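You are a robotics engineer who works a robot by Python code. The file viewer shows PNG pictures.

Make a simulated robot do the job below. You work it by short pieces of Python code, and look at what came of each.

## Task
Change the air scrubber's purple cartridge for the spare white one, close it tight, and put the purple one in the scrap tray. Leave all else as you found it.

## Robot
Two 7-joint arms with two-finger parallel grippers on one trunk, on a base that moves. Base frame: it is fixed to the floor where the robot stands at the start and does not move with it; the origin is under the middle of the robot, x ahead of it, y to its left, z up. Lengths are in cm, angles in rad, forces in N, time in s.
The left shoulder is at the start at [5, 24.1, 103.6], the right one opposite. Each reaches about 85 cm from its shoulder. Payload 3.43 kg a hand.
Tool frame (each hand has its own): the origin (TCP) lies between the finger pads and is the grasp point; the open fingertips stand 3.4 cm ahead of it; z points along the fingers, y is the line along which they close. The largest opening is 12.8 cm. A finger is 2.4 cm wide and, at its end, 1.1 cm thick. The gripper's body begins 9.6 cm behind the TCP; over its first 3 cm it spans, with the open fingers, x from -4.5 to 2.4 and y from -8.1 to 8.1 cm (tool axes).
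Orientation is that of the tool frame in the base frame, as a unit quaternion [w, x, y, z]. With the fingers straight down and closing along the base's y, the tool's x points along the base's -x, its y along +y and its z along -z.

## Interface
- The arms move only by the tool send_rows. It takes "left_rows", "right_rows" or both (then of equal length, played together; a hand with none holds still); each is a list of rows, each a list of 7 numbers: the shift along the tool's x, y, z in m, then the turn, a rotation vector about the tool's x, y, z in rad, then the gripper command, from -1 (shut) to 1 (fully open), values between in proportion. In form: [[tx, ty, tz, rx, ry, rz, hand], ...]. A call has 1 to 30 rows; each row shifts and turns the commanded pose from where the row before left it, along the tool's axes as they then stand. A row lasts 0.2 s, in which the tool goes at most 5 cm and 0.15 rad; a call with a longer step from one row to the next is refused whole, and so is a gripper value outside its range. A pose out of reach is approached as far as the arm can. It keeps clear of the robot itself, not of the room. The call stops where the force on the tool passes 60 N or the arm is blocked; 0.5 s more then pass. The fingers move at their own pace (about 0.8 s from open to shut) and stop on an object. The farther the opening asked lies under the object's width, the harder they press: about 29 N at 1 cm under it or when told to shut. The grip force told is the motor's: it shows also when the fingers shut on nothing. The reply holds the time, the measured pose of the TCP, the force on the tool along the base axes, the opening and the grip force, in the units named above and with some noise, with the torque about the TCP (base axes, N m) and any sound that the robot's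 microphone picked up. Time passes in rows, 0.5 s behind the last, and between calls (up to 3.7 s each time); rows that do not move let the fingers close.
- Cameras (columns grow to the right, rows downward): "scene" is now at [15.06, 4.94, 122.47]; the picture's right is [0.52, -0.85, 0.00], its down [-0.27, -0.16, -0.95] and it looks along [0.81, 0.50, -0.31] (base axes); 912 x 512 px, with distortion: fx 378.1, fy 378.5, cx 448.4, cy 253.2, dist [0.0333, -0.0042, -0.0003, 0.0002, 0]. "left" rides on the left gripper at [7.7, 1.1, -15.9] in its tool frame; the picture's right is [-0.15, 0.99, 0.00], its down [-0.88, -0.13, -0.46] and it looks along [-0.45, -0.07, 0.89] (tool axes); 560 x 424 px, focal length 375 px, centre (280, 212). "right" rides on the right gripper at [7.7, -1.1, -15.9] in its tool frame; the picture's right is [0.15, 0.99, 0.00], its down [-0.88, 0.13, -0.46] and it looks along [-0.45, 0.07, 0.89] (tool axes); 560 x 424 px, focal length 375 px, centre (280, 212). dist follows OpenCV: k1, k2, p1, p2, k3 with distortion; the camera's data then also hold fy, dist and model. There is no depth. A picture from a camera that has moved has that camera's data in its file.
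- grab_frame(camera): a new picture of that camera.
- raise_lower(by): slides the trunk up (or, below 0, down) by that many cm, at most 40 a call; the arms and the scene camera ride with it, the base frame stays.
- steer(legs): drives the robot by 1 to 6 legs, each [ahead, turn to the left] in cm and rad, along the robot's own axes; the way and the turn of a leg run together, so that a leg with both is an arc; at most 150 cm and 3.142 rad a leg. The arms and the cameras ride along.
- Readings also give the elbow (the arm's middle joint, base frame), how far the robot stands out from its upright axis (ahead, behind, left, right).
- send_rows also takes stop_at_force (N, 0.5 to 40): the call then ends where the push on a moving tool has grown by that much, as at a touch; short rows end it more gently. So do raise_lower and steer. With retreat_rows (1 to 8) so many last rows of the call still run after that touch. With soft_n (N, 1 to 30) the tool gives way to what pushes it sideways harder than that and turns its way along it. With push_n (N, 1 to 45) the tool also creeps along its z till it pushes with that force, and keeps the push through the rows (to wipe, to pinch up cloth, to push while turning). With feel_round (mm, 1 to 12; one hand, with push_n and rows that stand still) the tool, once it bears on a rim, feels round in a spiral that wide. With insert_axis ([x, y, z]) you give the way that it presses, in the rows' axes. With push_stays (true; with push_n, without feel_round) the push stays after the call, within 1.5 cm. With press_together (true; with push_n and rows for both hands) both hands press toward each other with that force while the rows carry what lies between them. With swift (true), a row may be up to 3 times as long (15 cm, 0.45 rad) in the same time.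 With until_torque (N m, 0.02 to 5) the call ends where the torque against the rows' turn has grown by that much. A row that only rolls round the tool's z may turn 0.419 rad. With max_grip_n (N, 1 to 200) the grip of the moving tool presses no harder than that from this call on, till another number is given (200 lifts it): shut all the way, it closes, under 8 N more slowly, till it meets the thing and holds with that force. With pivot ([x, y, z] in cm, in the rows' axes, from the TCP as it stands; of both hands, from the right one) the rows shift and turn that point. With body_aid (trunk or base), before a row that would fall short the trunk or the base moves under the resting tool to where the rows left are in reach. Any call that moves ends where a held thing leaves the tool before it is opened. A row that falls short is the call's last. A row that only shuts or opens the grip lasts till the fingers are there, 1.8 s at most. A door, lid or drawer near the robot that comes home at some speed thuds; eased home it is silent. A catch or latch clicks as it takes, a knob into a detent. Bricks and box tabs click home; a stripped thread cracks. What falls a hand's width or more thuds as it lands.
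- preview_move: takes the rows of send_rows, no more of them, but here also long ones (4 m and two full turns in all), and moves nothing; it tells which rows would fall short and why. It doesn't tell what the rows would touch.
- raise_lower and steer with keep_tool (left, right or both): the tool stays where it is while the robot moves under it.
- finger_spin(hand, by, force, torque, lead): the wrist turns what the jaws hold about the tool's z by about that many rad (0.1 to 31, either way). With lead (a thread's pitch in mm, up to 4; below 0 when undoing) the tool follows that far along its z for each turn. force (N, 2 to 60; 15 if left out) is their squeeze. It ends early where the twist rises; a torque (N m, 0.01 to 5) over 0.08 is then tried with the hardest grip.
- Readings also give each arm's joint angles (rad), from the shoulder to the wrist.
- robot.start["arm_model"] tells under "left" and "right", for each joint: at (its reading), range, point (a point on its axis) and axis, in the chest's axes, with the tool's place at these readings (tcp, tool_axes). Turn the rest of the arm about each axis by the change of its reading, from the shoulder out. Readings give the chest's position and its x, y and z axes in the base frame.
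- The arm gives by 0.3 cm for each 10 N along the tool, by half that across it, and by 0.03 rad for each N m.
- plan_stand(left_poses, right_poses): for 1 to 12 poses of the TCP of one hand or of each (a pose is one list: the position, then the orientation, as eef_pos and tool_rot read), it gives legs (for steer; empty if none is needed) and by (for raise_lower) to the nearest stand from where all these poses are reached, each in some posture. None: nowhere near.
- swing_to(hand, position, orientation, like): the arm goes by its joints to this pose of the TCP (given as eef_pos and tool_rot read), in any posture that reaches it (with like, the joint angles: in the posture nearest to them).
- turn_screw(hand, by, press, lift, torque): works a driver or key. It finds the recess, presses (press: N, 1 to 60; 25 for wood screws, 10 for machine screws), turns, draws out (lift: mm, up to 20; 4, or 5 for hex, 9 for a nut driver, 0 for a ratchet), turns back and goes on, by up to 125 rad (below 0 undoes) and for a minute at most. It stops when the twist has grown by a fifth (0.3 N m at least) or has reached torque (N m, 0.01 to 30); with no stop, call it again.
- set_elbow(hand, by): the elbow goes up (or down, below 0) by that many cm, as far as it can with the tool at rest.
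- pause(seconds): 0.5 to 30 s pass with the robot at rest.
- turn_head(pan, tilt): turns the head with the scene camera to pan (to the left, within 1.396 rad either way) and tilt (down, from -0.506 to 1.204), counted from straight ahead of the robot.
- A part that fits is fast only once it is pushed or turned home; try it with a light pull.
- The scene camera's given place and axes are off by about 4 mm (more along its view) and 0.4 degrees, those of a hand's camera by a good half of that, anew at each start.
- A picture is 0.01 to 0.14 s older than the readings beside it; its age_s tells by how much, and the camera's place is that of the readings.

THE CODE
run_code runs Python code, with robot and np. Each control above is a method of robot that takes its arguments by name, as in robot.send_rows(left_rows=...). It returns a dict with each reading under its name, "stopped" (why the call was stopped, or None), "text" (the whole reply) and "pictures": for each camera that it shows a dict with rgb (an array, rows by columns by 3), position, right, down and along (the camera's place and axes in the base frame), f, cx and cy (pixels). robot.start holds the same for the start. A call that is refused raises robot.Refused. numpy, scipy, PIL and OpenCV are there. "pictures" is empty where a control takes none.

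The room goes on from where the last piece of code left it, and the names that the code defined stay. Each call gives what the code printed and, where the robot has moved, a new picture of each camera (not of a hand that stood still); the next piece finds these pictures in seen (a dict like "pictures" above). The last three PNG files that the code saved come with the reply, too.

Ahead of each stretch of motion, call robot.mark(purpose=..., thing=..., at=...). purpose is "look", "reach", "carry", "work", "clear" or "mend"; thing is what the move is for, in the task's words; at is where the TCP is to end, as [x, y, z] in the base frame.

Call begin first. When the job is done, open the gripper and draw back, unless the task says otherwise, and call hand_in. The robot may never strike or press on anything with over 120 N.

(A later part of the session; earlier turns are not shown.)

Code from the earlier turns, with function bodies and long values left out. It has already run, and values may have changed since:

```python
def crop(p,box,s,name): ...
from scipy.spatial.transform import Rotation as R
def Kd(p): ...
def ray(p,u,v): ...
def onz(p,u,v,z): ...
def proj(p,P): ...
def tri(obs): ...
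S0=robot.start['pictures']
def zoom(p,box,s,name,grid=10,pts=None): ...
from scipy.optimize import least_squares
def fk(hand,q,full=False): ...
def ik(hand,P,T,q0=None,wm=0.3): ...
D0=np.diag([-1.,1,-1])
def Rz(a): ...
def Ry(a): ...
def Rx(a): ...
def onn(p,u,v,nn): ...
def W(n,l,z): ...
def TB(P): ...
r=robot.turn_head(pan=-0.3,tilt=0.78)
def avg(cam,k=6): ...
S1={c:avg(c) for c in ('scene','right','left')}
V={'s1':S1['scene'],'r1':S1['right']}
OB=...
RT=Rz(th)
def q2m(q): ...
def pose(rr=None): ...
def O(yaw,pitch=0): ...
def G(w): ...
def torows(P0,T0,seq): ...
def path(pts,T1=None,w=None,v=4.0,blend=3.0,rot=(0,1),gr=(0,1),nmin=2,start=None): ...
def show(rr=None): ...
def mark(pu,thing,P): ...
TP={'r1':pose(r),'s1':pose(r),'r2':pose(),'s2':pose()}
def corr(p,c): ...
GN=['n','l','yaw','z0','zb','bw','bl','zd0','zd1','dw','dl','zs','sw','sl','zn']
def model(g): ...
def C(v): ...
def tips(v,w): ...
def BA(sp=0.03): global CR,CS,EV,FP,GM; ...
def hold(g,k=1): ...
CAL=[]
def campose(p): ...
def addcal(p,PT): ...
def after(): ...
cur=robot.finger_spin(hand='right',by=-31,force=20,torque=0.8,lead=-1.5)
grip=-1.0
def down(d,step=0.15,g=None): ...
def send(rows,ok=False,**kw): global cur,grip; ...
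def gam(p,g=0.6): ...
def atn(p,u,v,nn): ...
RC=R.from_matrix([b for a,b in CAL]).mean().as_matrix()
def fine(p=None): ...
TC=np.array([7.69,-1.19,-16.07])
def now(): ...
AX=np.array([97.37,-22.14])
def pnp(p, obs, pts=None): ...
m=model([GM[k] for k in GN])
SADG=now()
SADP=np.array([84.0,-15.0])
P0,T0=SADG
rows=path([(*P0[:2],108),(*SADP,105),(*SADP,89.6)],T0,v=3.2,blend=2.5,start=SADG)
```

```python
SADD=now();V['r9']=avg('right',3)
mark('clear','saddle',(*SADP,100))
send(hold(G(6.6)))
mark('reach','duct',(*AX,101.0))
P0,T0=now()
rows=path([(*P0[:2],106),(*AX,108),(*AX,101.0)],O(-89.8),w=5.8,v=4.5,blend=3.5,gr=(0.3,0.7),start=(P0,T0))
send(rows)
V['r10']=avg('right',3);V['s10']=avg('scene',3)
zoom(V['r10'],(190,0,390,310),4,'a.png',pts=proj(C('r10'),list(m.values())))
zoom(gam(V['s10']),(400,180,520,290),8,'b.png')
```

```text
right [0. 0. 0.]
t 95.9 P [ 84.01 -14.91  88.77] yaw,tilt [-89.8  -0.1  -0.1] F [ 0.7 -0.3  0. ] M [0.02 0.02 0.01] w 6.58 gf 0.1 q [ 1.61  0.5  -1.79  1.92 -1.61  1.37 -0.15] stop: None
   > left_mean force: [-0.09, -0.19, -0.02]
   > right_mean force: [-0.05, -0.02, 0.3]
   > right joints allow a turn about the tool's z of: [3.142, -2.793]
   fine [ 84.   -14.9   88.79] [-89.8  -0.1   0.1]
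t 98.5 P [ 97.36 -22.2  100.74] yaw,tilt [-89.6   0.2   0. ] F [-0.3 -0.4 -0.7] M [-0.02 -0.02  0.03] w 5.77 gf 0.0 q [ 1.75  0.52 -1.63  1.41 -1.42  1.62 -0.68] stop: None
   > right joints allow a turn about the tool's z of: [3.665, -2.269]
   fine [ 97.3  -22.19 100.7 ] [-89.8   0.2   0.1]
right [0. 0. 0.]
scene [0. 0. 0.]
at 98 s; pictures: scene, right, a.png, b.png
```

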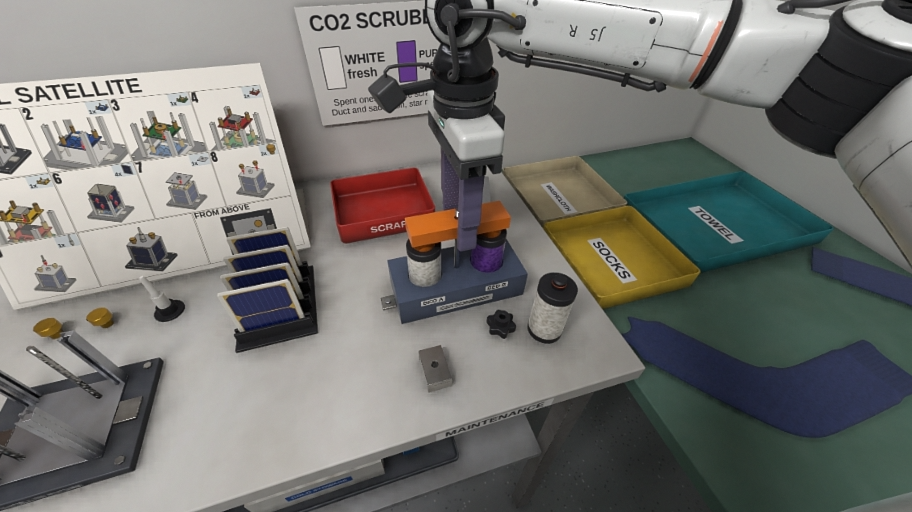

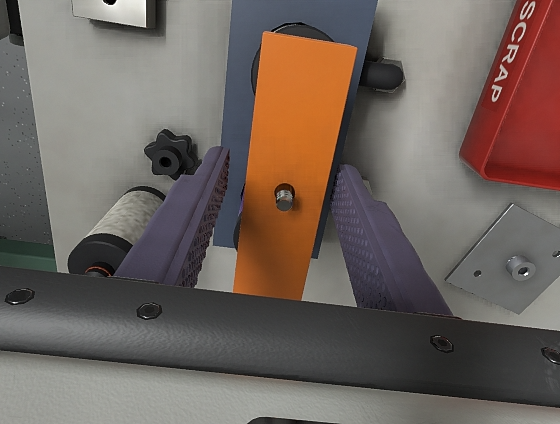

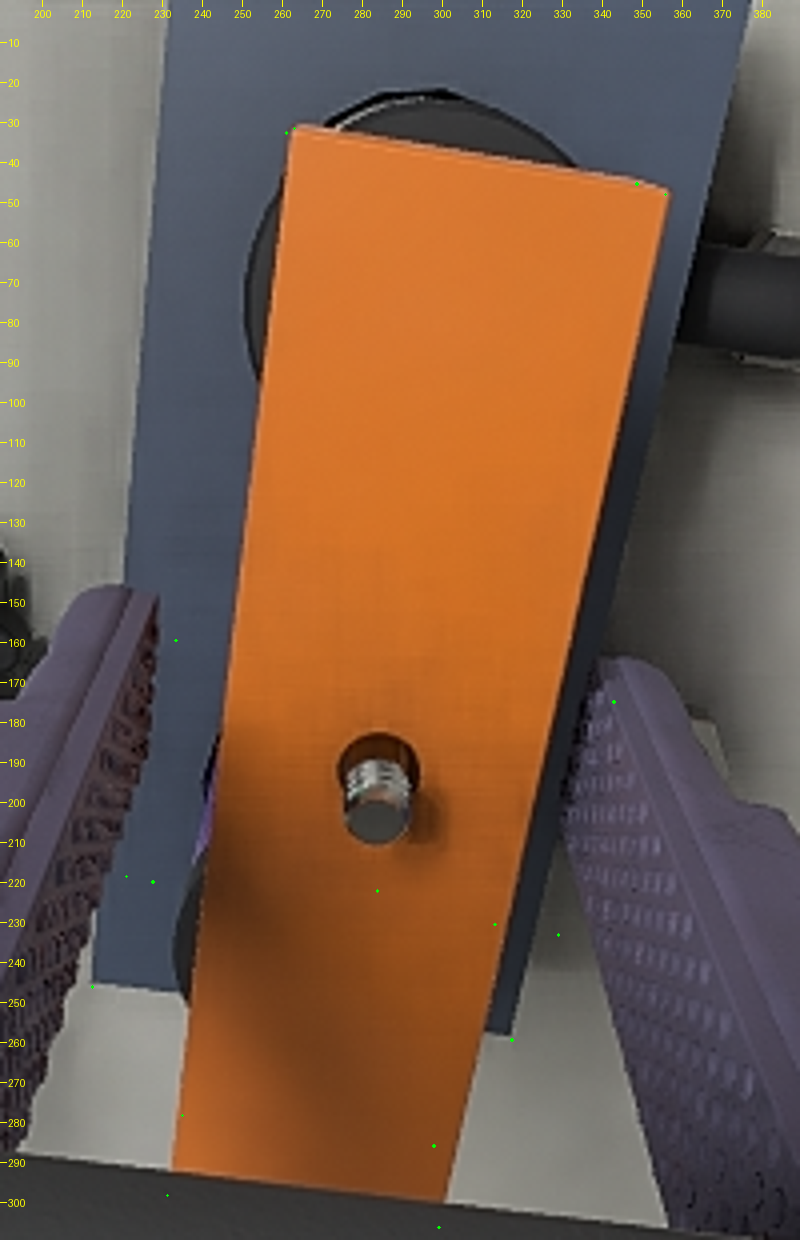

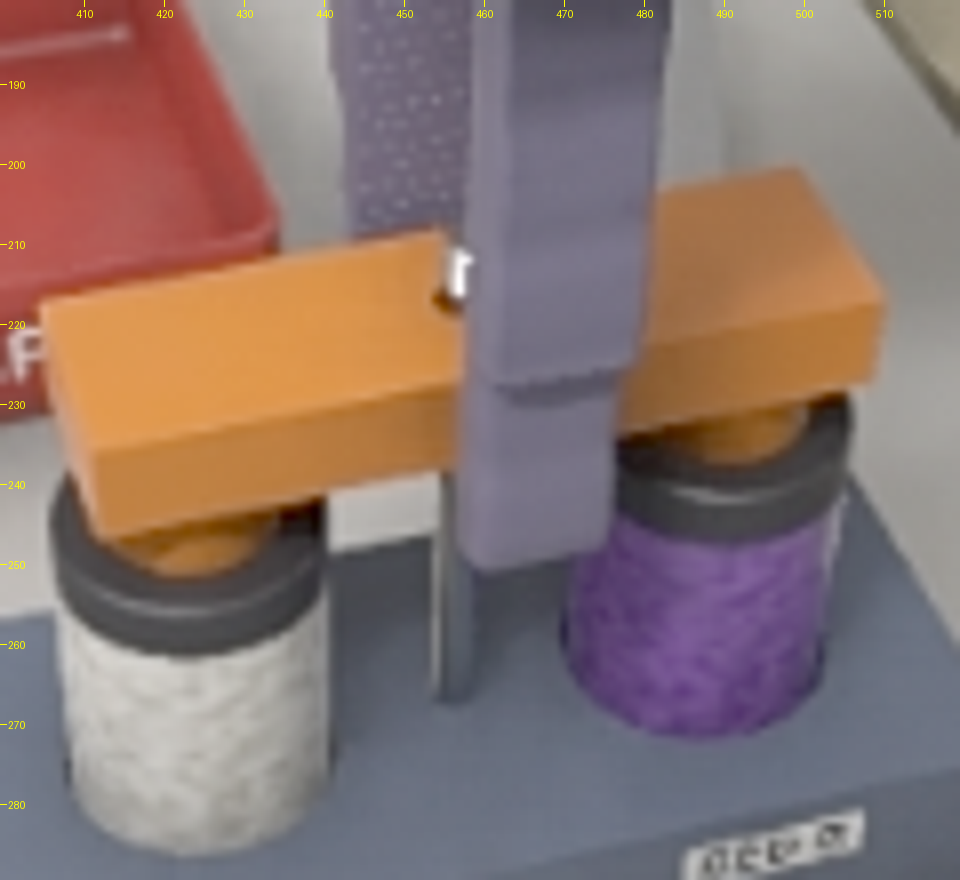

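```python
send(hold(-1))
V['r11']=avg('right',3);DUG=now()
mark('carry','duct',(*AX,105.2))
send(down(-0.3,0.15)+down(-1.6,0.4)+down(-2.6,0.52),stop_at_force=25)
V['r12']=avg('right',3);V['s12']=avg('scene',3);DU12=now()
zoom(gam(V['s12']),(395,160,525,290),8,'b.png')
```

```text
t 99.5 P [ 97.39 -22.21 100.76] yaw,tilt [-89.7   0.1   0.1] F [ 3.3 -0.7  0.2] M [-0.01 -0.03  0.03] w 3.94 gf 28.9 q [ 1.75  0.53 -1.63  1.42 -1.42  1.62 -0.68] stop: None
   > left_mean force: [-0.13, -0.12, -0.14]
   > right_mean force: [1.09, 0.89, 0.13]
   > right joints allow a turn about the tool's z of: [3.665, -2.269]
   fine [ 97.33 -22.2  100.72] [-89.8   0.    0.1]
right [0. 0. 0.]
t 102.2 P [ 97.5  -22.05 105.36] yaw,tilt [-89.6   0.1   0.2] F [-0.3  0.2  0.4] M [0.02 0.06 0.02] w 3.94 gf 28.8 q [ 1.82  0.5  -1.59  1.36 -1.38  1.71 -0.7 ] stop: None
   > right joints allow a turn about the tool's z of: [4.014, -2.269]
   fine [ 97.42 -22.01 105.44] [-89.7   0.1   0.2]
right [0. 0. 0.]
scene [0. 0. 0.]
at 102 s; pictures: scene, right, b.png
```

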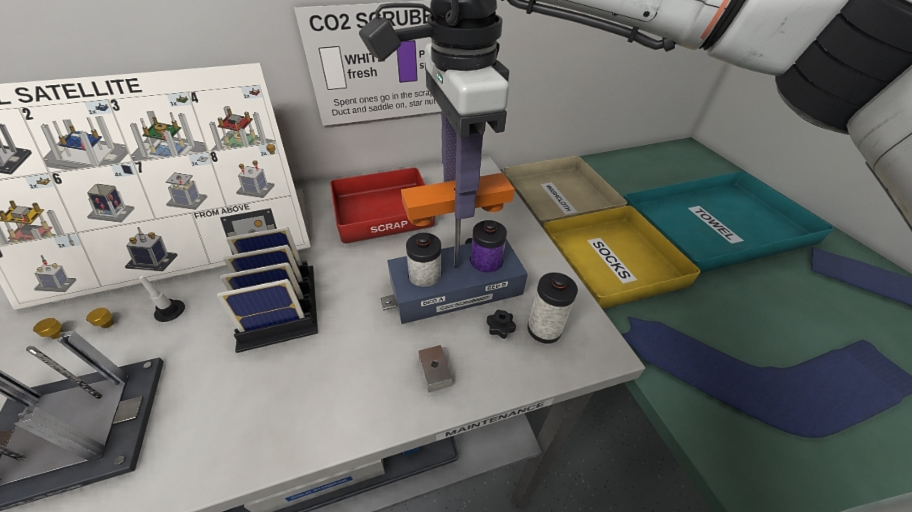

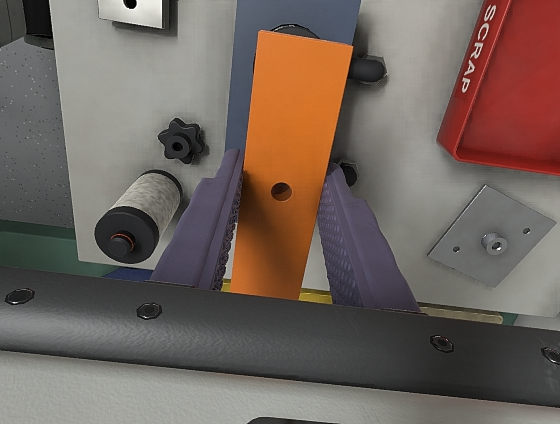

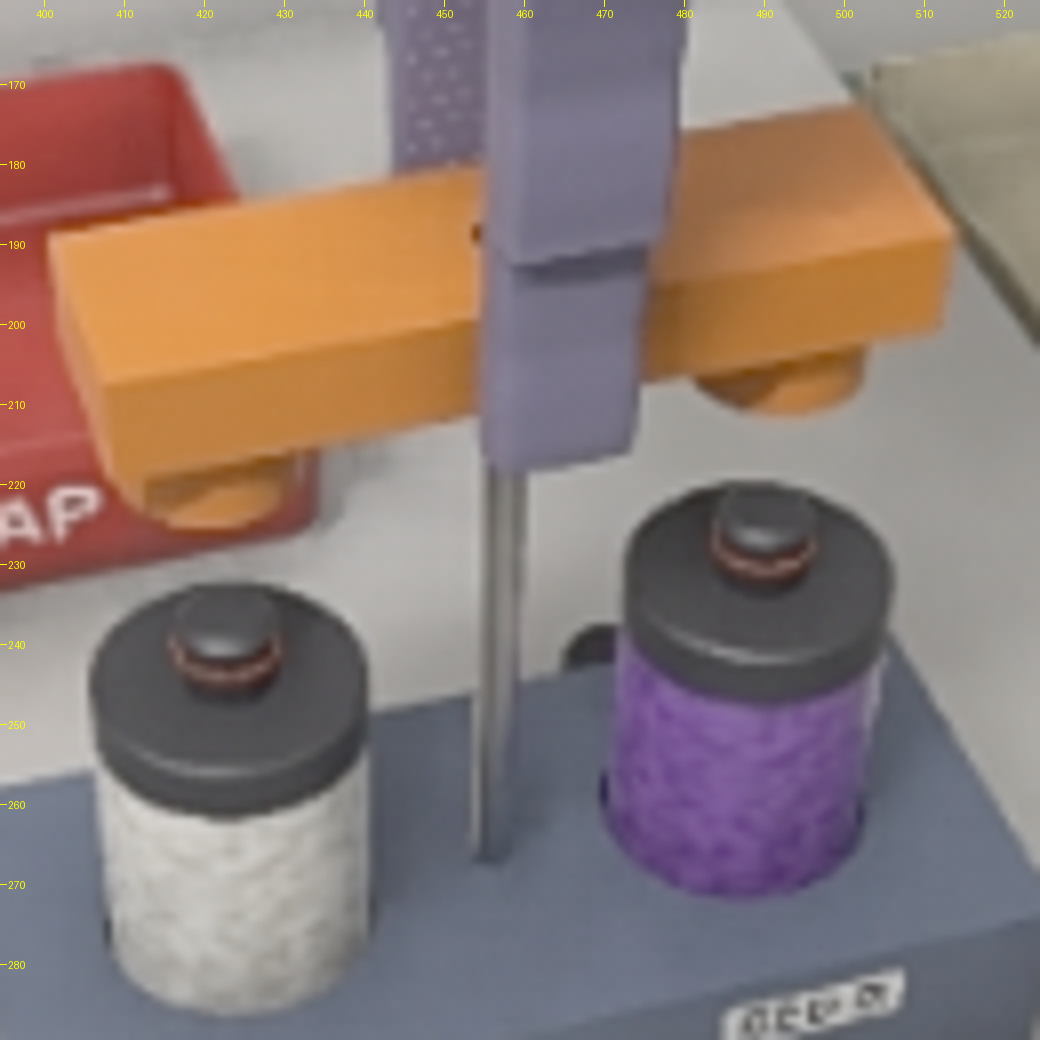

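```python
c=C('s12')
zs=atn(c,422.5,225.6,97.45-1.45);print('socket bottom',zs,'duct top',atn(c,407.3,207.5,95.47))
print('nipA',atn(c,422.6,236.8,97.37),'nipB',atn(c,490,223.8,97.37),'capB front',atn(c,492.5,241.7,97.37-2.3))
zt=DU12[0][2]-(zs[2]-85.4);print(zt)
DUP=np.array([84.0,-3.5])
mark('carry','duct',(*DUP,zt))
P0,T0=DU12
rows=path([(*P0[:2],109),(86,-8,106),(*DUP,97),(*DUP,zt+0.8)],T0,v=3.5,blend=3,start=DU12)
print(len(rows),robot.preview_move(right_rows=rows)['text'])
send(rows)
send(down(1.5,0.15),ok=True,stop_at_force=2.5)
```

```text
socket bottom [ 96.         -16.9623825  100.84210728] duct top [ 95.47       -15.10499404 104.57004967]
nipA [ 97.37       -17.18726007  97.64591418] nipB [ 97.37       -27.13032801  97.6111239 ] capB front [ 95.07       -26.73291915  96.27037134]
89.95583951111756
14 every row is in reach
t 105.5 P [84.07 -3.74 90.58] yaw,tilt [-89.7   0.    0.3] F [ 0.3 -0.1 -0.6] M [ 0.01  0.   -0.03] w 3.94 gf 28.4 q [ 1.64  0.14 -1.76  1.66 -1.52  1.39 -0.06] stop: None
   > right joints allow a turn about the tool's z of: [3.316, -2.793]
   fine [84.06 -3.72 90.42] [-89.9   0.1   0.2]
t 107.8 P [84.   -3.69 89.54] yaw,tilt [-89.7  -0.    0.2] F [ 0.2 -0.9  1.2] M [-0.04  0.03 -0.04] w 3.94 gf 28.6 q [ 1.62  0.14 -1.77  1.66 -1.53  1.37 -0.05] stop: stopped in row 9 (right hand): the force on the tool changed by as much as was asked; the commanded pose now lies on the row's line, as far along as the tool got
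   > right joints allow a turn about the tool's z of: [2.967, -2.793]
   > stopped in row 9 (right hand): the force on the tool changed by as much as was asked; the commanded pose now lies on the row's line, as far along as the tool got
   fine [83.98 -3.71 89.54] [-89.7  -0.1   0.2]
at 108 s; pictures: scene, right
```

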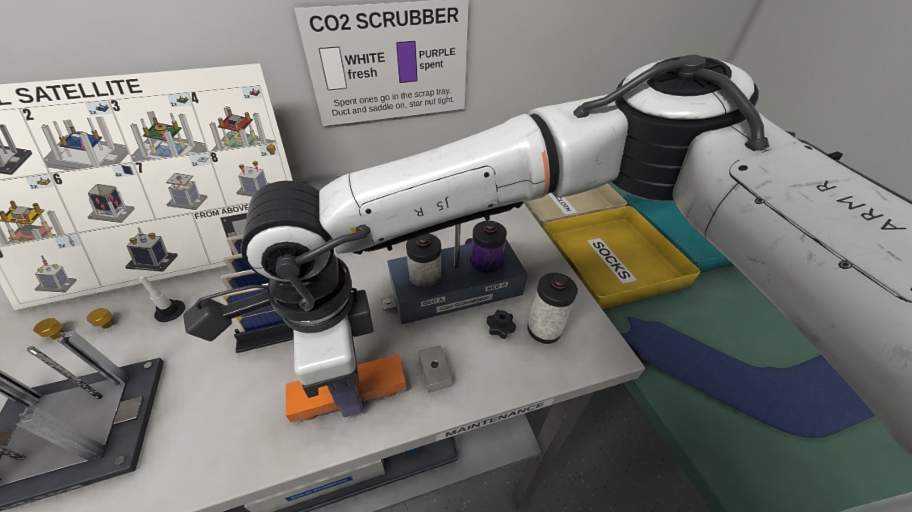

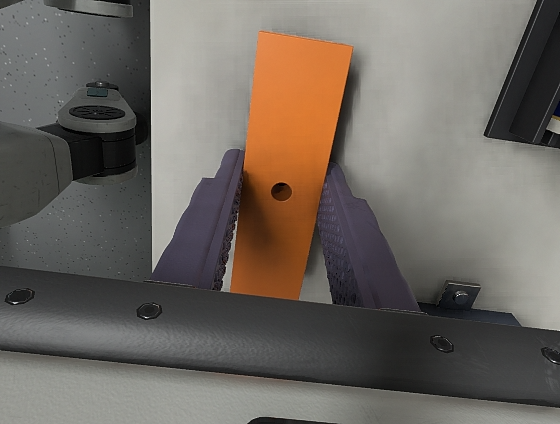

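```python
DUD=now();V['r13']=avg('right',3)
c=C('s1')
zoom(V['s1'],(320,155,445,255),8,'a.png',5)
for u,v in [(329.5,179.5),(417,166.5),(337,225),(435,209)]:print(onz(c,u,v,89.9).round(1))
print('wheel',onz(C('r13'),135,150,12).round(1))
def OT(az,tilt):return Rz(np.radians(az))@Ry(-tilt)@Rz(np.pi)@D0
def ikw(hand,P,T,q0=None):
    Cp=RT.T@np.array(cur['chest position']);Ca=RT.T@np.array(cur['chest axes']).T
    return ik(hand,Ca.T@(np.array(P)-Cp),Ca.T@T,q0 if q0 is not None else cur[hand+'_joint angles'])
BB=np.array([97.38,-27.13])
for tilt in (0.5,0.6):
    T=OT(42,tilt);P=np.array([*BB,94.3])-1.7*T[:,2]
    for PP,TT in [(P,T),(P+[0,0,8],T),(np.array([117.5,-16,93.3])-1.7*OT(12,tilt)[:,2],OT(12,tilt)),(np.array([117.5,-16,101])-1.7*OT(12,tilt)[:,2],OT(12,tilt))]:
        q,e,mg=ikw('right',PP,TT);print(tilt,PP.round(1),q.round(2),round(e,2),round(mg,2))
```

```text
right [0. 0. 0.]
[127.3  -5.4  89.9]
[127.2 -23.2  89.9]
[112.8  -5.5  89.9]
[112.4 -23.   89.9]
wheel [ 50.1 -31.2  12. ]
0.5 [ 96.8 -27.7  95.8] [ 1.42  1.04 -1.42  1.89 -1.7   1.12  0.13] 0.0 0.63
0.5 [ 96.8 -27.7 103.8] [ 1.67  1.03 -1.47  1.86 -1.53  1.23  0.13] 0.0 0.65
0.5 [116.7 -16.2  94.8] [ 1.54  0.2  -1.6   0.83 -1.8   1.08  0.49] 0.0 0.6
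0.5 [116.7 -16.2 102.5] [ 1.67  0.19 -1.59  0.81 -1.71  1.19  0.45] 0.0 0.59
0.6 [ 96.7 -27.8  95.7] [ 1.32  1.11 -1.35  1.94 -1.74  1.01  0.12] 0.0 0.57
0.6 [ 96.7 -27.8 103.7] [ 1.57  1.1  -1.39  1.93 -1.58  1.14  0.12] 0.0 0.58
0.6 [116.6 -16.2  94.7] [ 1.54  0.29 -1.63  1.01 -1.9   0.98  0.64] 0.0 0.69
0.6 [116.6 -16.2 102.4] [ 1.66  0.29 -1.6   1.   -1.81  1.1   0.59] 0.0 0.69
at 108 s; pictures: a.png
```

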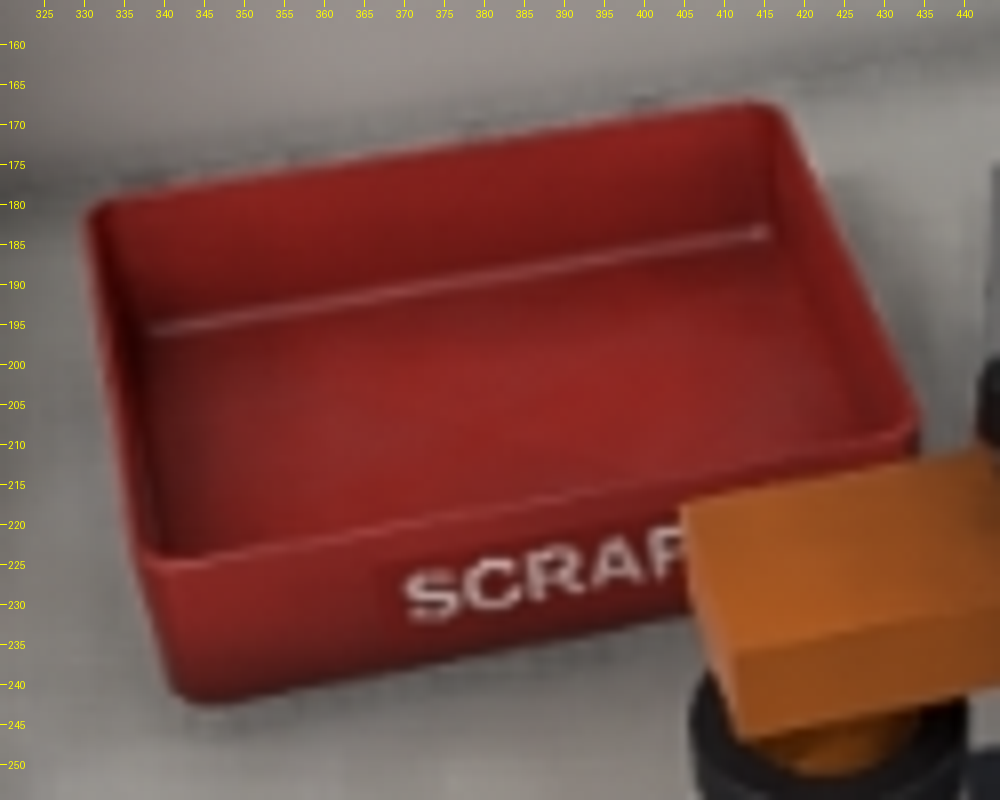

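```python
mark('clear','duct',(*DUP,100))
send(hold(G(5.6)))
TPU=OT(42,0.5);PPU=np.array([*BB,94.0])-1.6*TPU[:,2]
mark('reach','purple cartridge',PPU)
P0,T0=now()
rows=path([(*P0[:2],103),(88,-24,109),PPU+[0,0,11],PPU],TPU,w=7.0,v=4.5,blend=4,rot=(0.12,0.75),gr=(0.2,0.6),start=(P0,T0))
print(len(rows),robot.preview_move(right_rows=rows)['text'])
send(rows)
V['r14']=avg('right',3);V['s14']=avg('scene',3)
zoom(V['r14'],(180,60,400,300),4,'a.png',pts=proj(C('r14'),[(*BB,97.6),(*(now()[0]+1.6*now()[1][:,2])[:2],97.6)]))
zoom(gam(V['s14']),(430,180,550,290),8,'b.png')
```

```text
t 108.7 P [83.99 -3.69 89.53] yaw,tilt [-89.8   0.2   0. ] F [0.1 0.5 0.7] M [0.01 0.01 0.04] w 5.55 gf 0.1 q [ 1.62  0.14 -1.77  1.66 -1.53  1.37 -0.05] stop: None
   > left_mean force: [0.04, -0.08, 0.08]
   > right_mean force: [-0.07, -0.22, -0.05]
   > right joints allow a turn about the tool's z of: [2.967, -2.793]
   fine [83.99 -3.71 89.54] [-89.7  -0.1   0.2]
16 every row is in reach
t 112.3 P [ 96.78 -27.59  95.37] yaw,tilt [-134.2  -20.8   19.7] F [-0.3  0.8 -1.1] M [ 0.02  0.01 -0.04] w 6.93 gf 0.1 q [ 1.57  1.04 -1.62  1.89 -1.66  1.03  0.15] stop: None
   > right joints allow a turn about the tool's z of: [2.793, -3.142]
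   fine [ 96.74 -27.66  95.38] [-134.1  -21.    19.8]
right [0. 0. 0.]
scene [0. 0. 0.]
at 112 s; pictures: scene, right, a.png, b.png
```

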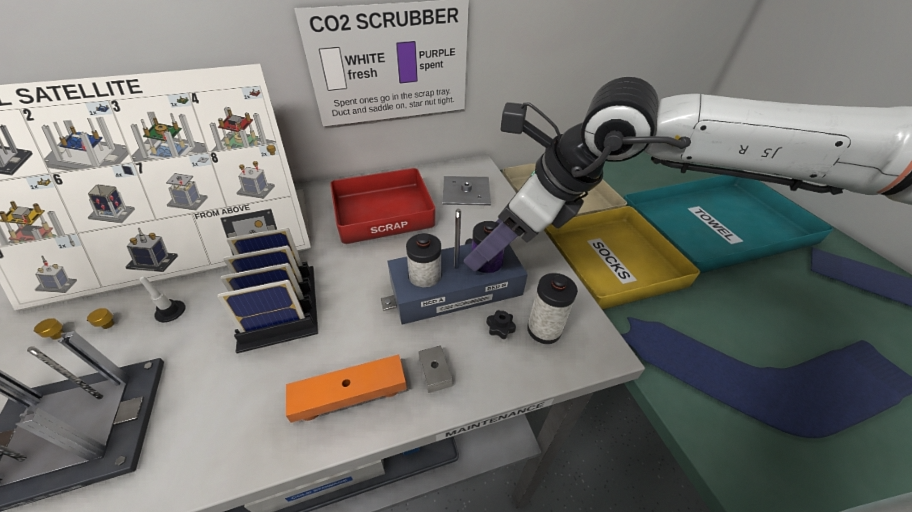

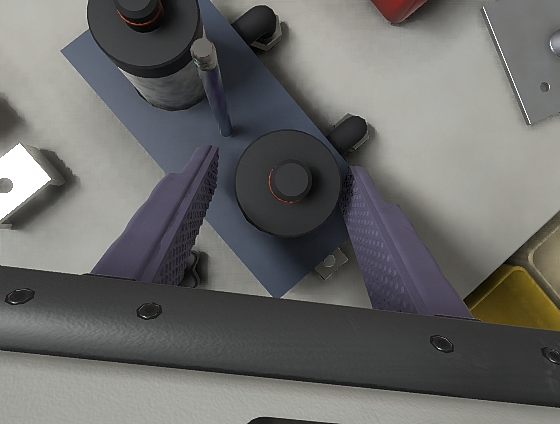

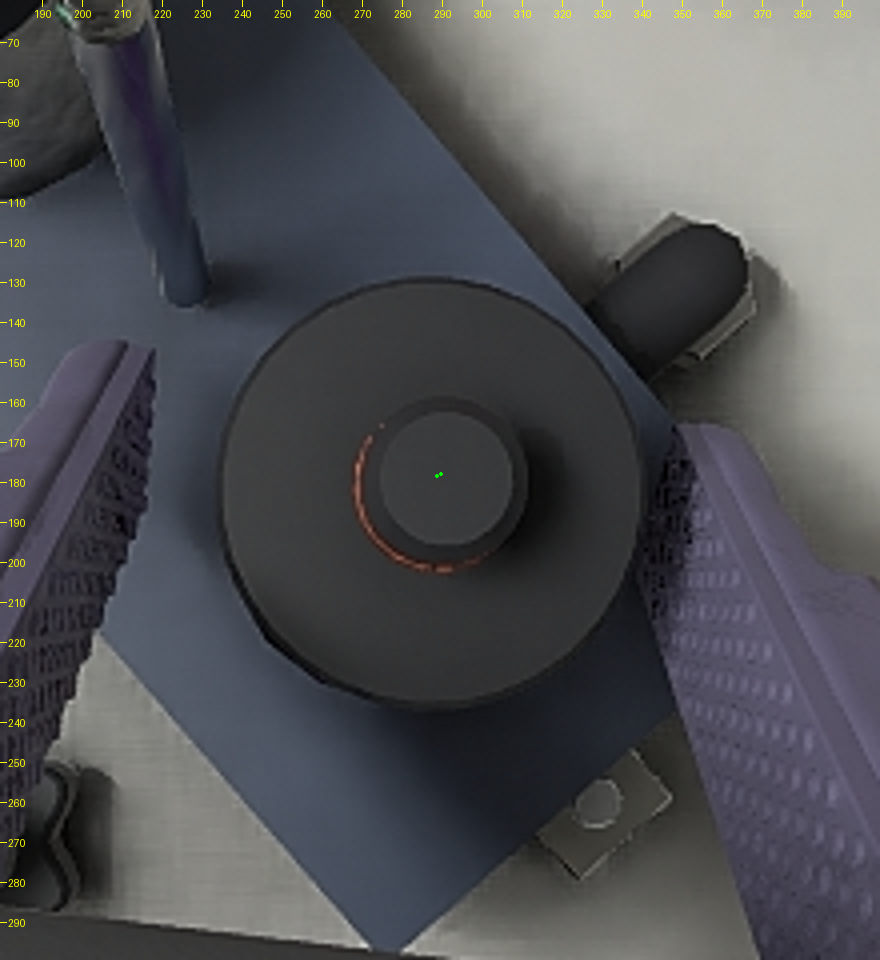

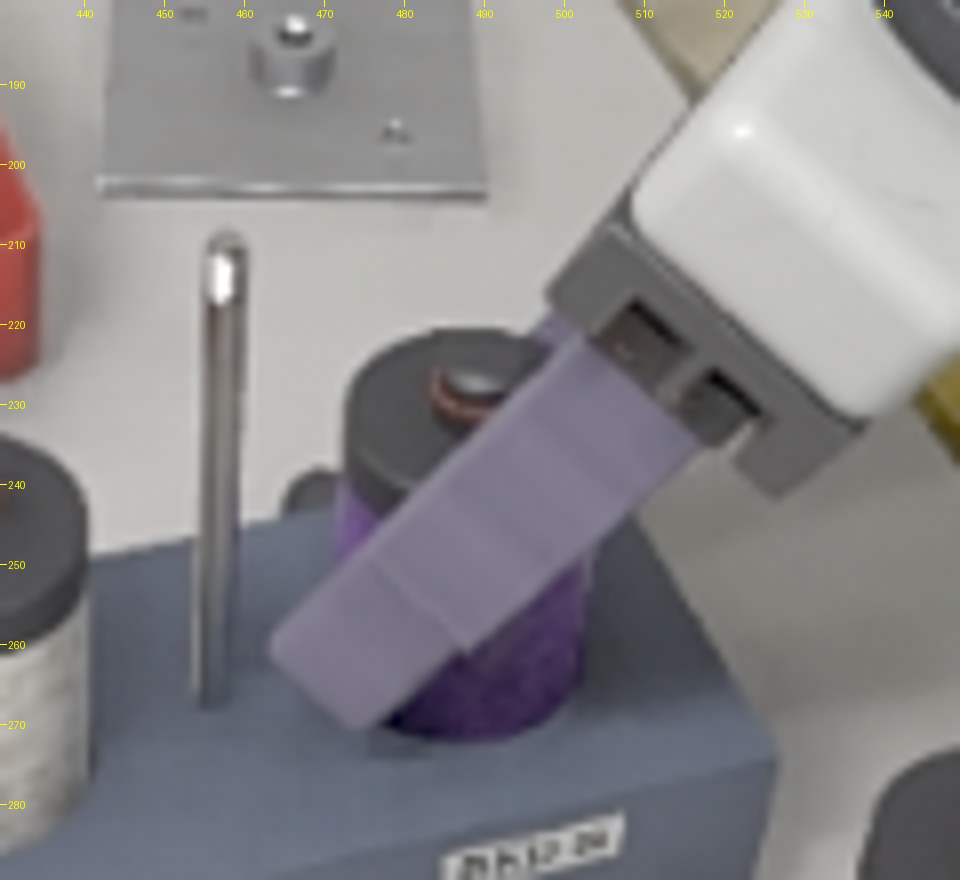

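```python
send(hold(-1))
def vert(d,step=0.15,T=None,g=None):
    T=now()[1] if T is None else T
    k=int(np.ceil(abs(d)/step-1e-9));return [[*map(float,T.T@np.array([0,0,d/k/100])),0,0,0,grip if g is None else g]]*k
TTR=OT(12,0.5);PTR=np.array([118.3,-15.5,93.2])-1.6*TTR[:,2]
mark('carry','purple cartridge',PTR)
P0,T0=now()
rows=vert(0.3,0.3)+vert(0.7,0.7)+vert(3.6,1.2)+path([P0+[0,0,11.5],PTR+[0,0,10.5],PTR+[0,0,1.0]],TTR,v=3.5,blend=2.5,rot=(0.2,0.8),start=(P0+[0,0,4.6],T0))
print(len(rows),robot.preview_move(right_rows=rows)['text'])
send(rows)
```

```text
t 113.4 P [ 96.8  -27.59  95.38] yaw,tilt [-134.1  -20.9   19.8] F [ 0.2 -0.6 -0.4] M [ 0.01 -0.01  0.01] w 4.89 gf 28.5 q [ 1.57  1.04 -1.62  1.89 -1.66  1.03  0.14] stop: None
   > left_mean force: [-0.01, 0.34, -0.01]
   > right_mean force: [0.11, -0.16, 0.22]
   > right joints allow a turn about the tool's z of: [2.793, -3.142]
   fine [ 96.76 -27.66  95.37] [-134.1  -20.9   19.9]
20 every row is in reach
t 117.7 P [117.72 -15.86  95.29] yaw,tilt [-166.6  -27.6    6.5] F [ 0.2 -0.5 -2. ] M [-0.03  0.02 -0.02] w 4.91 gf 28.7 q [ 1.57  0.14 -1.64  0.72 -1.72  1.07  0.43] stop: None
   > right joints allow a turn about the tool's z of: [2.618, -3.316]
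   fine [117.75 -15.88  95.41] [-166.7  -27.7    6.5]
at 118 s; pictures: scene, right
```

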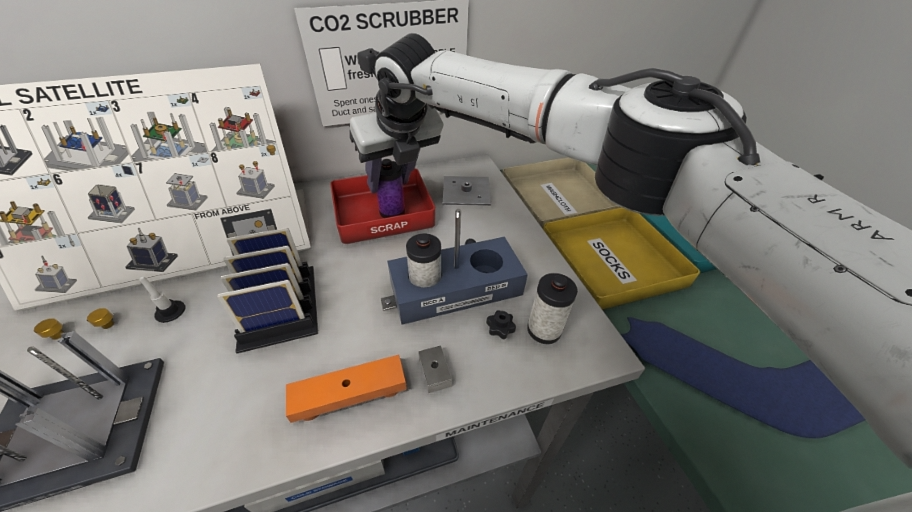

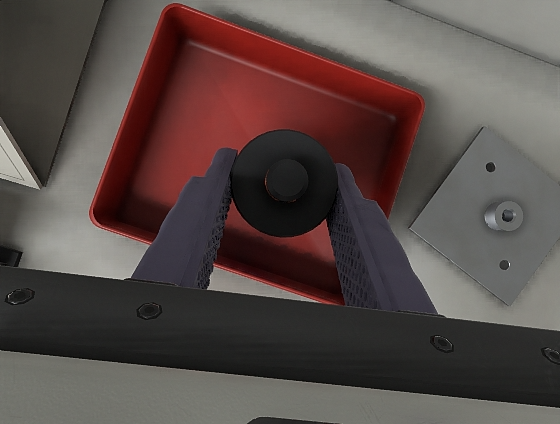

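```python
V['s15']=avg('scene',4)
send(vert(-1.6,0.15),ok=True,stop_at_force=3)
assert cur['stopped'] and 'force' in cur['stopped']
mark('clear','purple cartridge',PTR+[-2,0,9])
send(hold(G(7.2)))
SP=np.array([85.95,-32.25])
mark('reach','spare white cartridge',(*SP,94.3))
P0,T0=now()
rows=path([P0+[-2,-0.5,12],(*SP,110),(*SP,98.5)],O(-90),w=7.0,v=4.5,blend=4,rot=(0.18,0.9),start=(P0,T0))
print(len(rows),robot.preview_move(right_rows=rows)['text'])
send(rows)
V['r16']=avg('right',3);V['s16']=avg('scene',3)
zoom(gam(V['r16']),(190,60,390,260),5,'a.png',pts=proj(C('r16'),[(*SP,96.45),(*now()[0][:2],96.45)]))
zoom(gam(V['s15']),(440,220,540,300),10,'b.png',5,pts=proj(C('s15'),[(BB[0]+2.6*np.cos(a),BB[1]+2.6*np.sin(a),90.3) for a in np.linspace(0,6.28,17)]))
```

```text
scene [0. 0. 0.]
t 120.0 P [117.54 -15.67  94.66] yaw,tilt [-166.7  -27.6    6.3] F [-0.3 -0.3  0.1] M [-0.05 -0.03  0.01] w 4.91 gf 29.0 q [ 1.56  0.14 -1.64  0.72 -1.73  1.05  0.44] stop: stopped in row 9 (right hand): the force on the tool changed by as much as was asked; the commanded pose now lies on the row's line, as far along as the tool got
   > right joints allow a turn about the tool's z of: [2.618, -3.316]
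   > stopped in row 9 (right hand): the force on the tool changed by as much as was asked; the commanded pose now lies on the row's line, as far along as the tool got
   fine [117.47 -15.64  94.67] [-166.5  -27.6    6.5]
t 120.8 P [117.54 -15.67  94.66] yaw,tilt [-166.6  -27.7    6.5] F [ 0.9 -0.3 -0.6] M [-0.03 -0.01 -0.01] w 7.18 gf 0.1 q [ 1.56  0.14 -1.64  0.72 -1.73  1.05  0.44] stop: None
   > left_mean force: [0.01, 0.03, 0.05]
   > right_mean force: [-0.46, 0.28, 0.17]
   > right joints allow a turn about the tool's z of: [2.618, -3.316]
   fine [117.47 -15.65  94.67] [-166.5  -27.6    6.5]
18 every row is in reach
t 124.9 P [ 85.85 -32.15  98.19] yaw,tilt [-90.1  -0.2  -0. ] F [-0.6 -0.7  0.2] M [-0.01 -0.02  0.02] w 6.91 gf 0.0 q [ 1.7   1.02 -1.6   2.   -1.48  1.62 -0.58] stop: None
   > right joints allow a turn about the tool's z of: [3.491, -2.443]
   fine [ 85.88 -32.13  98.13] [-90.1  -0.1  -0.1]
right [0. 0. 0.]
scene [0. 0. 0.]
at 125 s; pictures: scene, right, a.png, b.png
```

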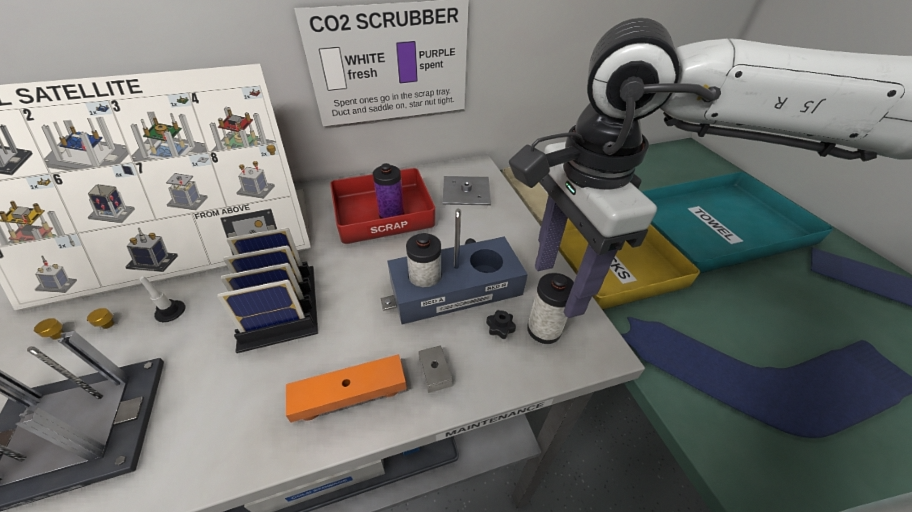

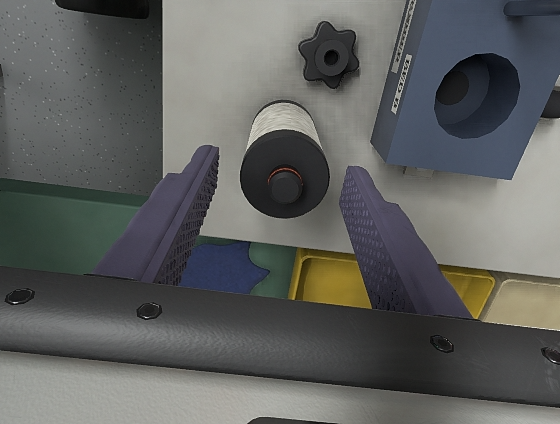

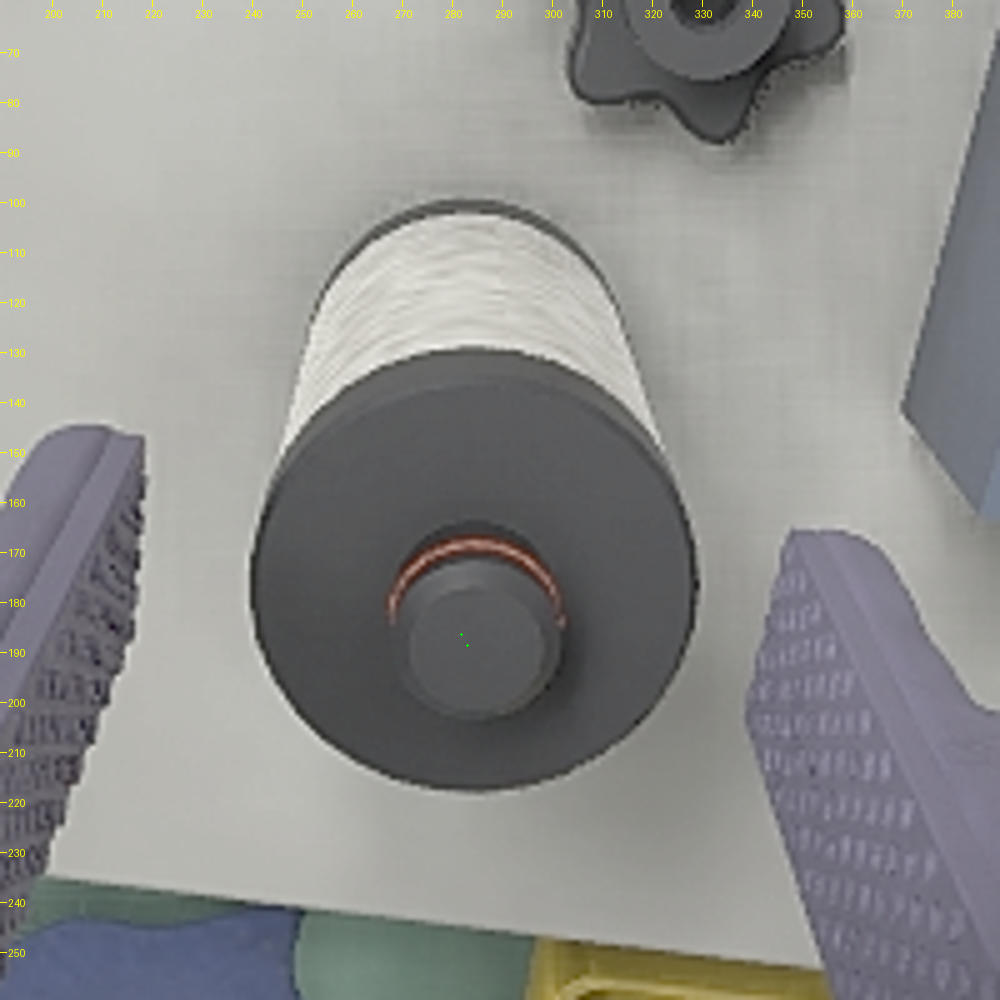

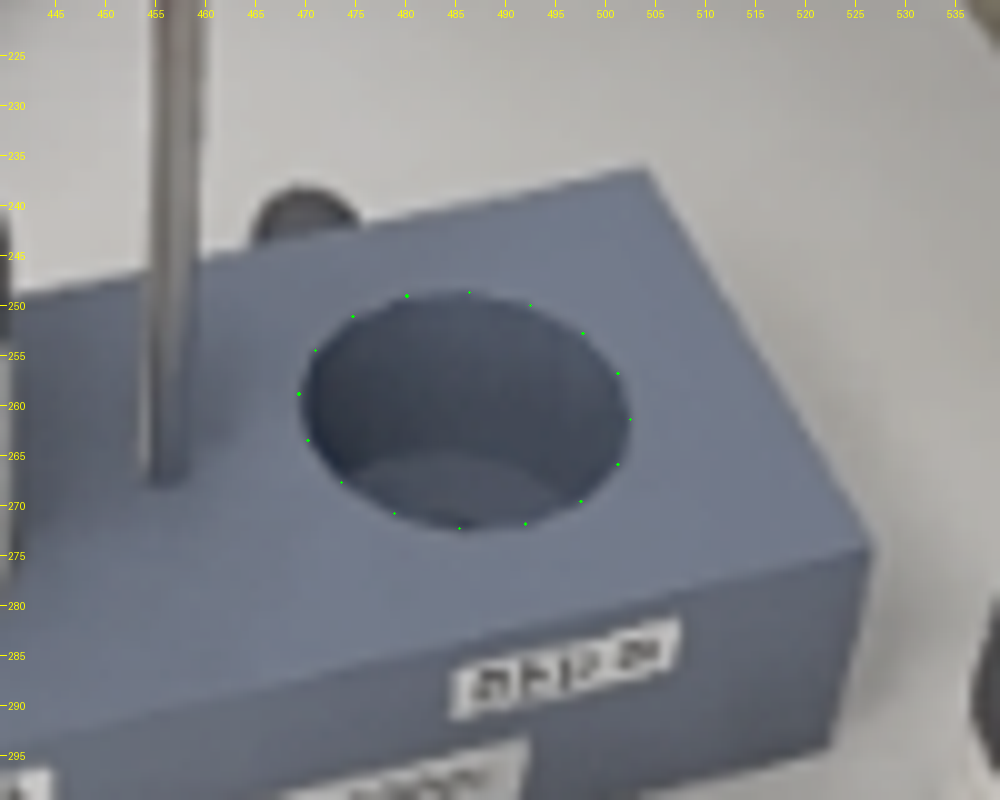

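```python
P0,T0=now()
rows=path([(P0[0]+0.15,P0[1]-0.19,94.3)],O(-90),w=6.2,v=2,start=(P0,T0))
send(rows+hold(-1))
V['r17']=avg('right',3);SPG=now()
mark('carry','spare white cartridge',(*BB,95.45))
P0,T0=SPG
rows=path([P0+[0,0,8],(*BB,P0[2]+8.5),(*BB,P0[2]+5.9)],O(-90),v=2.8,blend=2,start=SPG)
send(rows)
V['r18']=avg('right',3);V['s18']=avg('scene',4)
def circ(c,r_,z,k=24):return [(c[0]+r_*np.cos(a),c[1]+r_*np.sin(a),z) for a in np.linspace(0,2*np.pi,k,endpoint=False)]
zoom(gam(V['r18']),(190,60,390,260),5,'a.png',pts=proj(C('r18'),circ(BB,2.6,90.32)+[m['btFR'],m['btBR']]))
zoom(gam(V['s18']),(440,200,540,300),10,'b.png',5,pts=proj(C('s18'),circ(BB,2.6,90.32)))
```

```text
t 126.5 P [ 85.78 -32.32  94.63] yaw,tilt [-90.1   0.1  -0.1] F [0.6 0.8 0.6] M [-0.02  0.02  0.01] w 4.88 gf 28.8 q [ 1.63  1.03 -1.62  2.   -1.55  1.56 -0.58] stop: None
   > right joints allow a turn about the tool's z of: [3.491, -2.269]
   fine [ 85.78 -32.44  94.69] [-90.2  -0.   -0.1]
right [0. 0. 0.]
t 129.2 P [ 97.78 -27.23 100.52] yaw,tilt [-89.7  -0.    0.2] F [ 0.1  0.1 -1.7] M [-0.01 -0.    0.  ] w 4.88 gf 29.1 q [ 1.71  0.64 -1.58  1.43 -1.47  1.66 -0.77] stop: None
   > right joints allow a turn about the tool's z of: [3.84, -2.094]
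   fine [ 97.75 -27.26 100.48] [-89.8   0.2   0.3]
right [0. 0. 0.]
scene [0. 0. 0.]
at 129 s; pictures: scene, right, a.png, b.png
```

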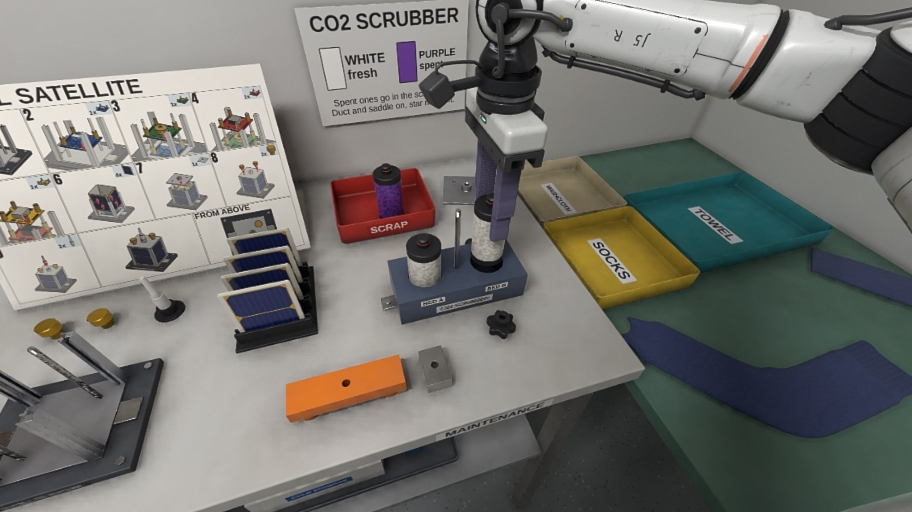

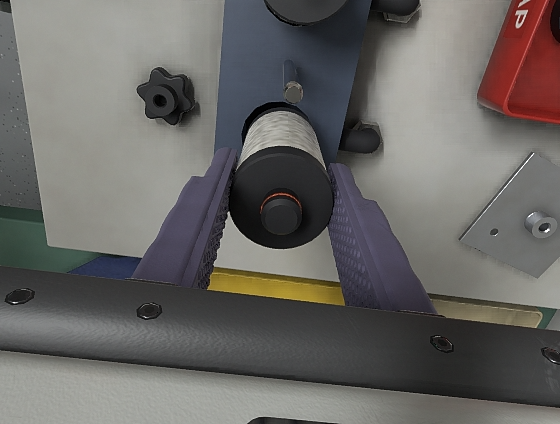

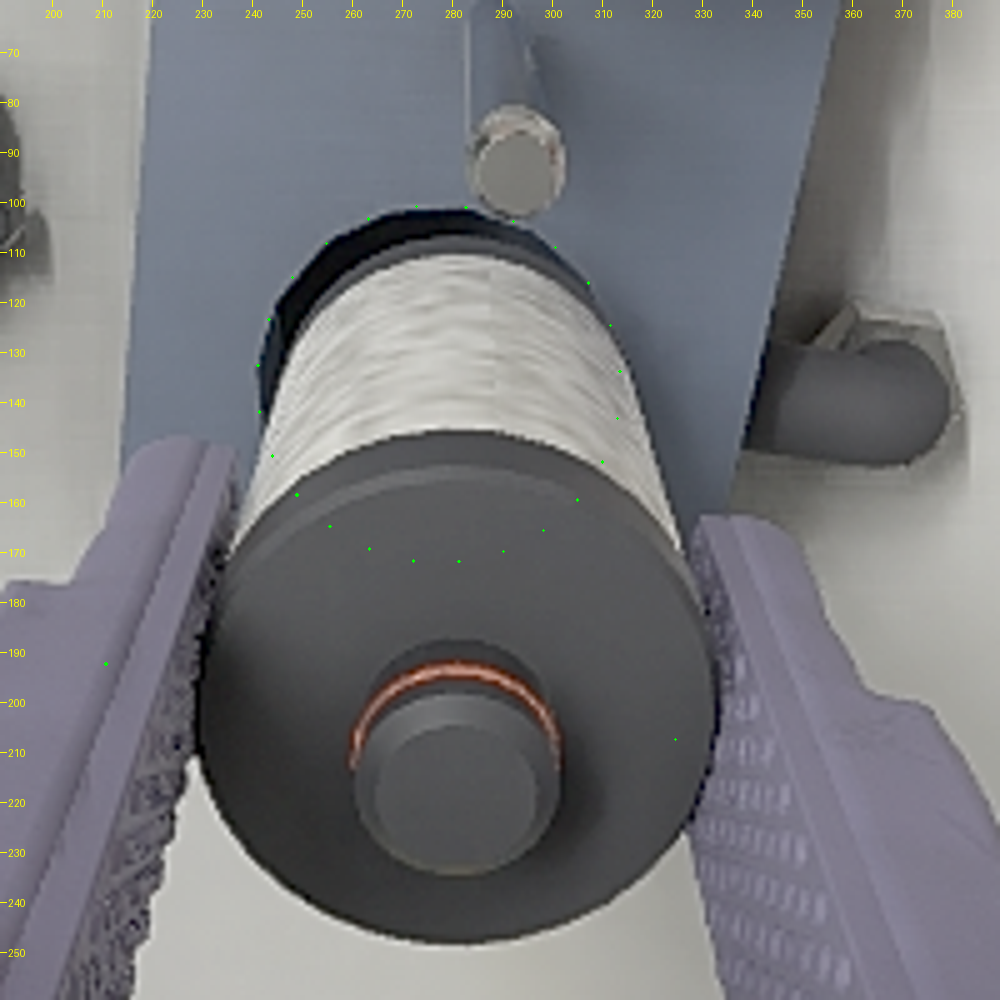

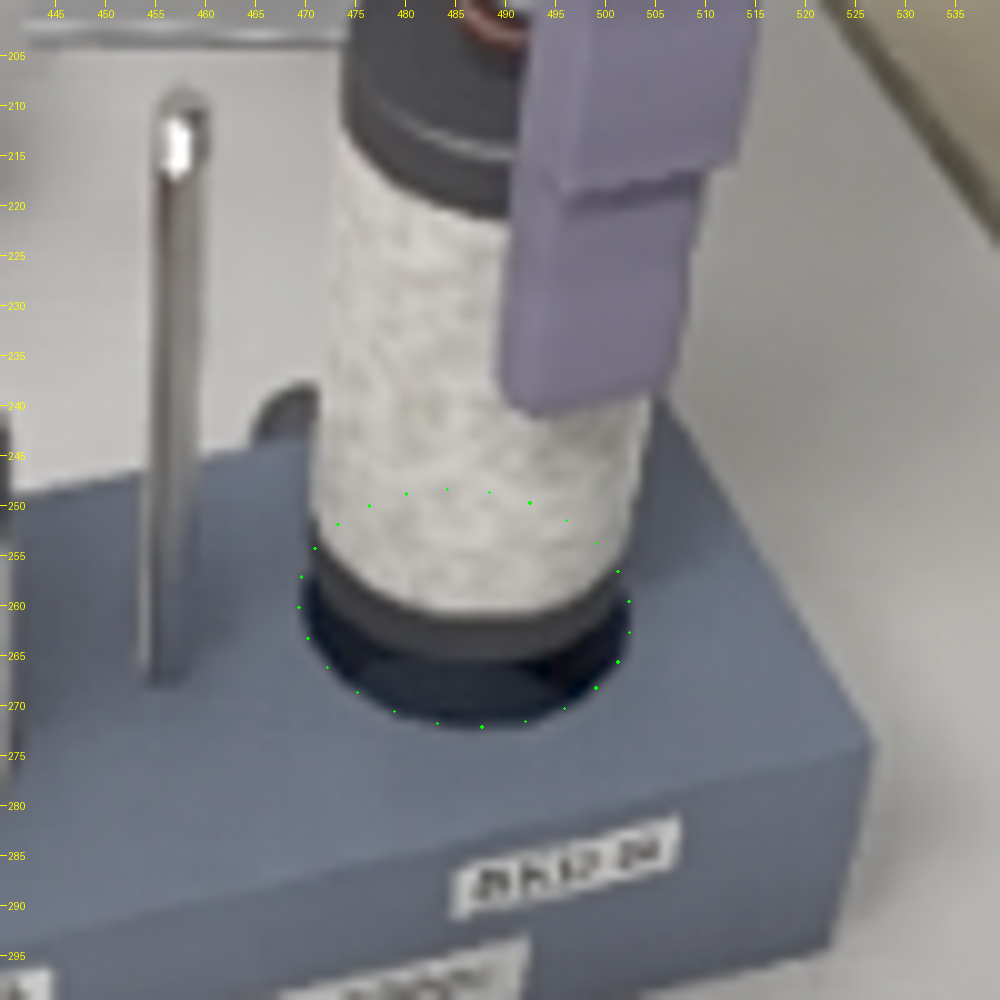

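```python
def fitc(p,uv,z,r_=None):
    Q=np.array([onz(p,u,v,z)[:2] for u,v in uv])
    s=least_squares(lambda x:np.linalg.norm(Q-x[:2],axis=1)-(x[2] if r_ is None else r_),[*Q.mean(0),2.5]);return s.x.round(3),s.fun.round(2)
def px(box,s,pts):return [(x/s+box[0]-0.5,y/s+box[1]-0.5) for x,y in pts]
c=C('r18')
Q=px((190,60),5,[(455,234),(360,265),(300,335),(550,262),(590,300)])
print(np.array([onz(c,u,v,91.3) for u,v in Q]).round(2))
print('nip',onz(c,280.7,217.3,96.5+5.85))
cc=[97.68,-27.2]
zoom(gam(V['r18']),(230,90,330,160),10,'a.png',pts=proj(c,circ(cc,2.45,91.3,48)))
zoom(gam(V['s18']),(460,240,515,280),16,'b.png',5,pts=proj(C('s18'),circ(cc,2.45,91.3,48)))
```

```text
[[ 97.26 -24.71  91.3 ]
 [ 96.06 -25.3   91.3 ]
 [ 95.37 -26.36  91.3 ]
 [ 98.57 -24.89  91.3 ]
 [ 99.18 -25.3   91.3 ]]
nip [ 97.66691344 -27.20211251 102.35      ]
at 129 s; pictures: a.png, b.png
```

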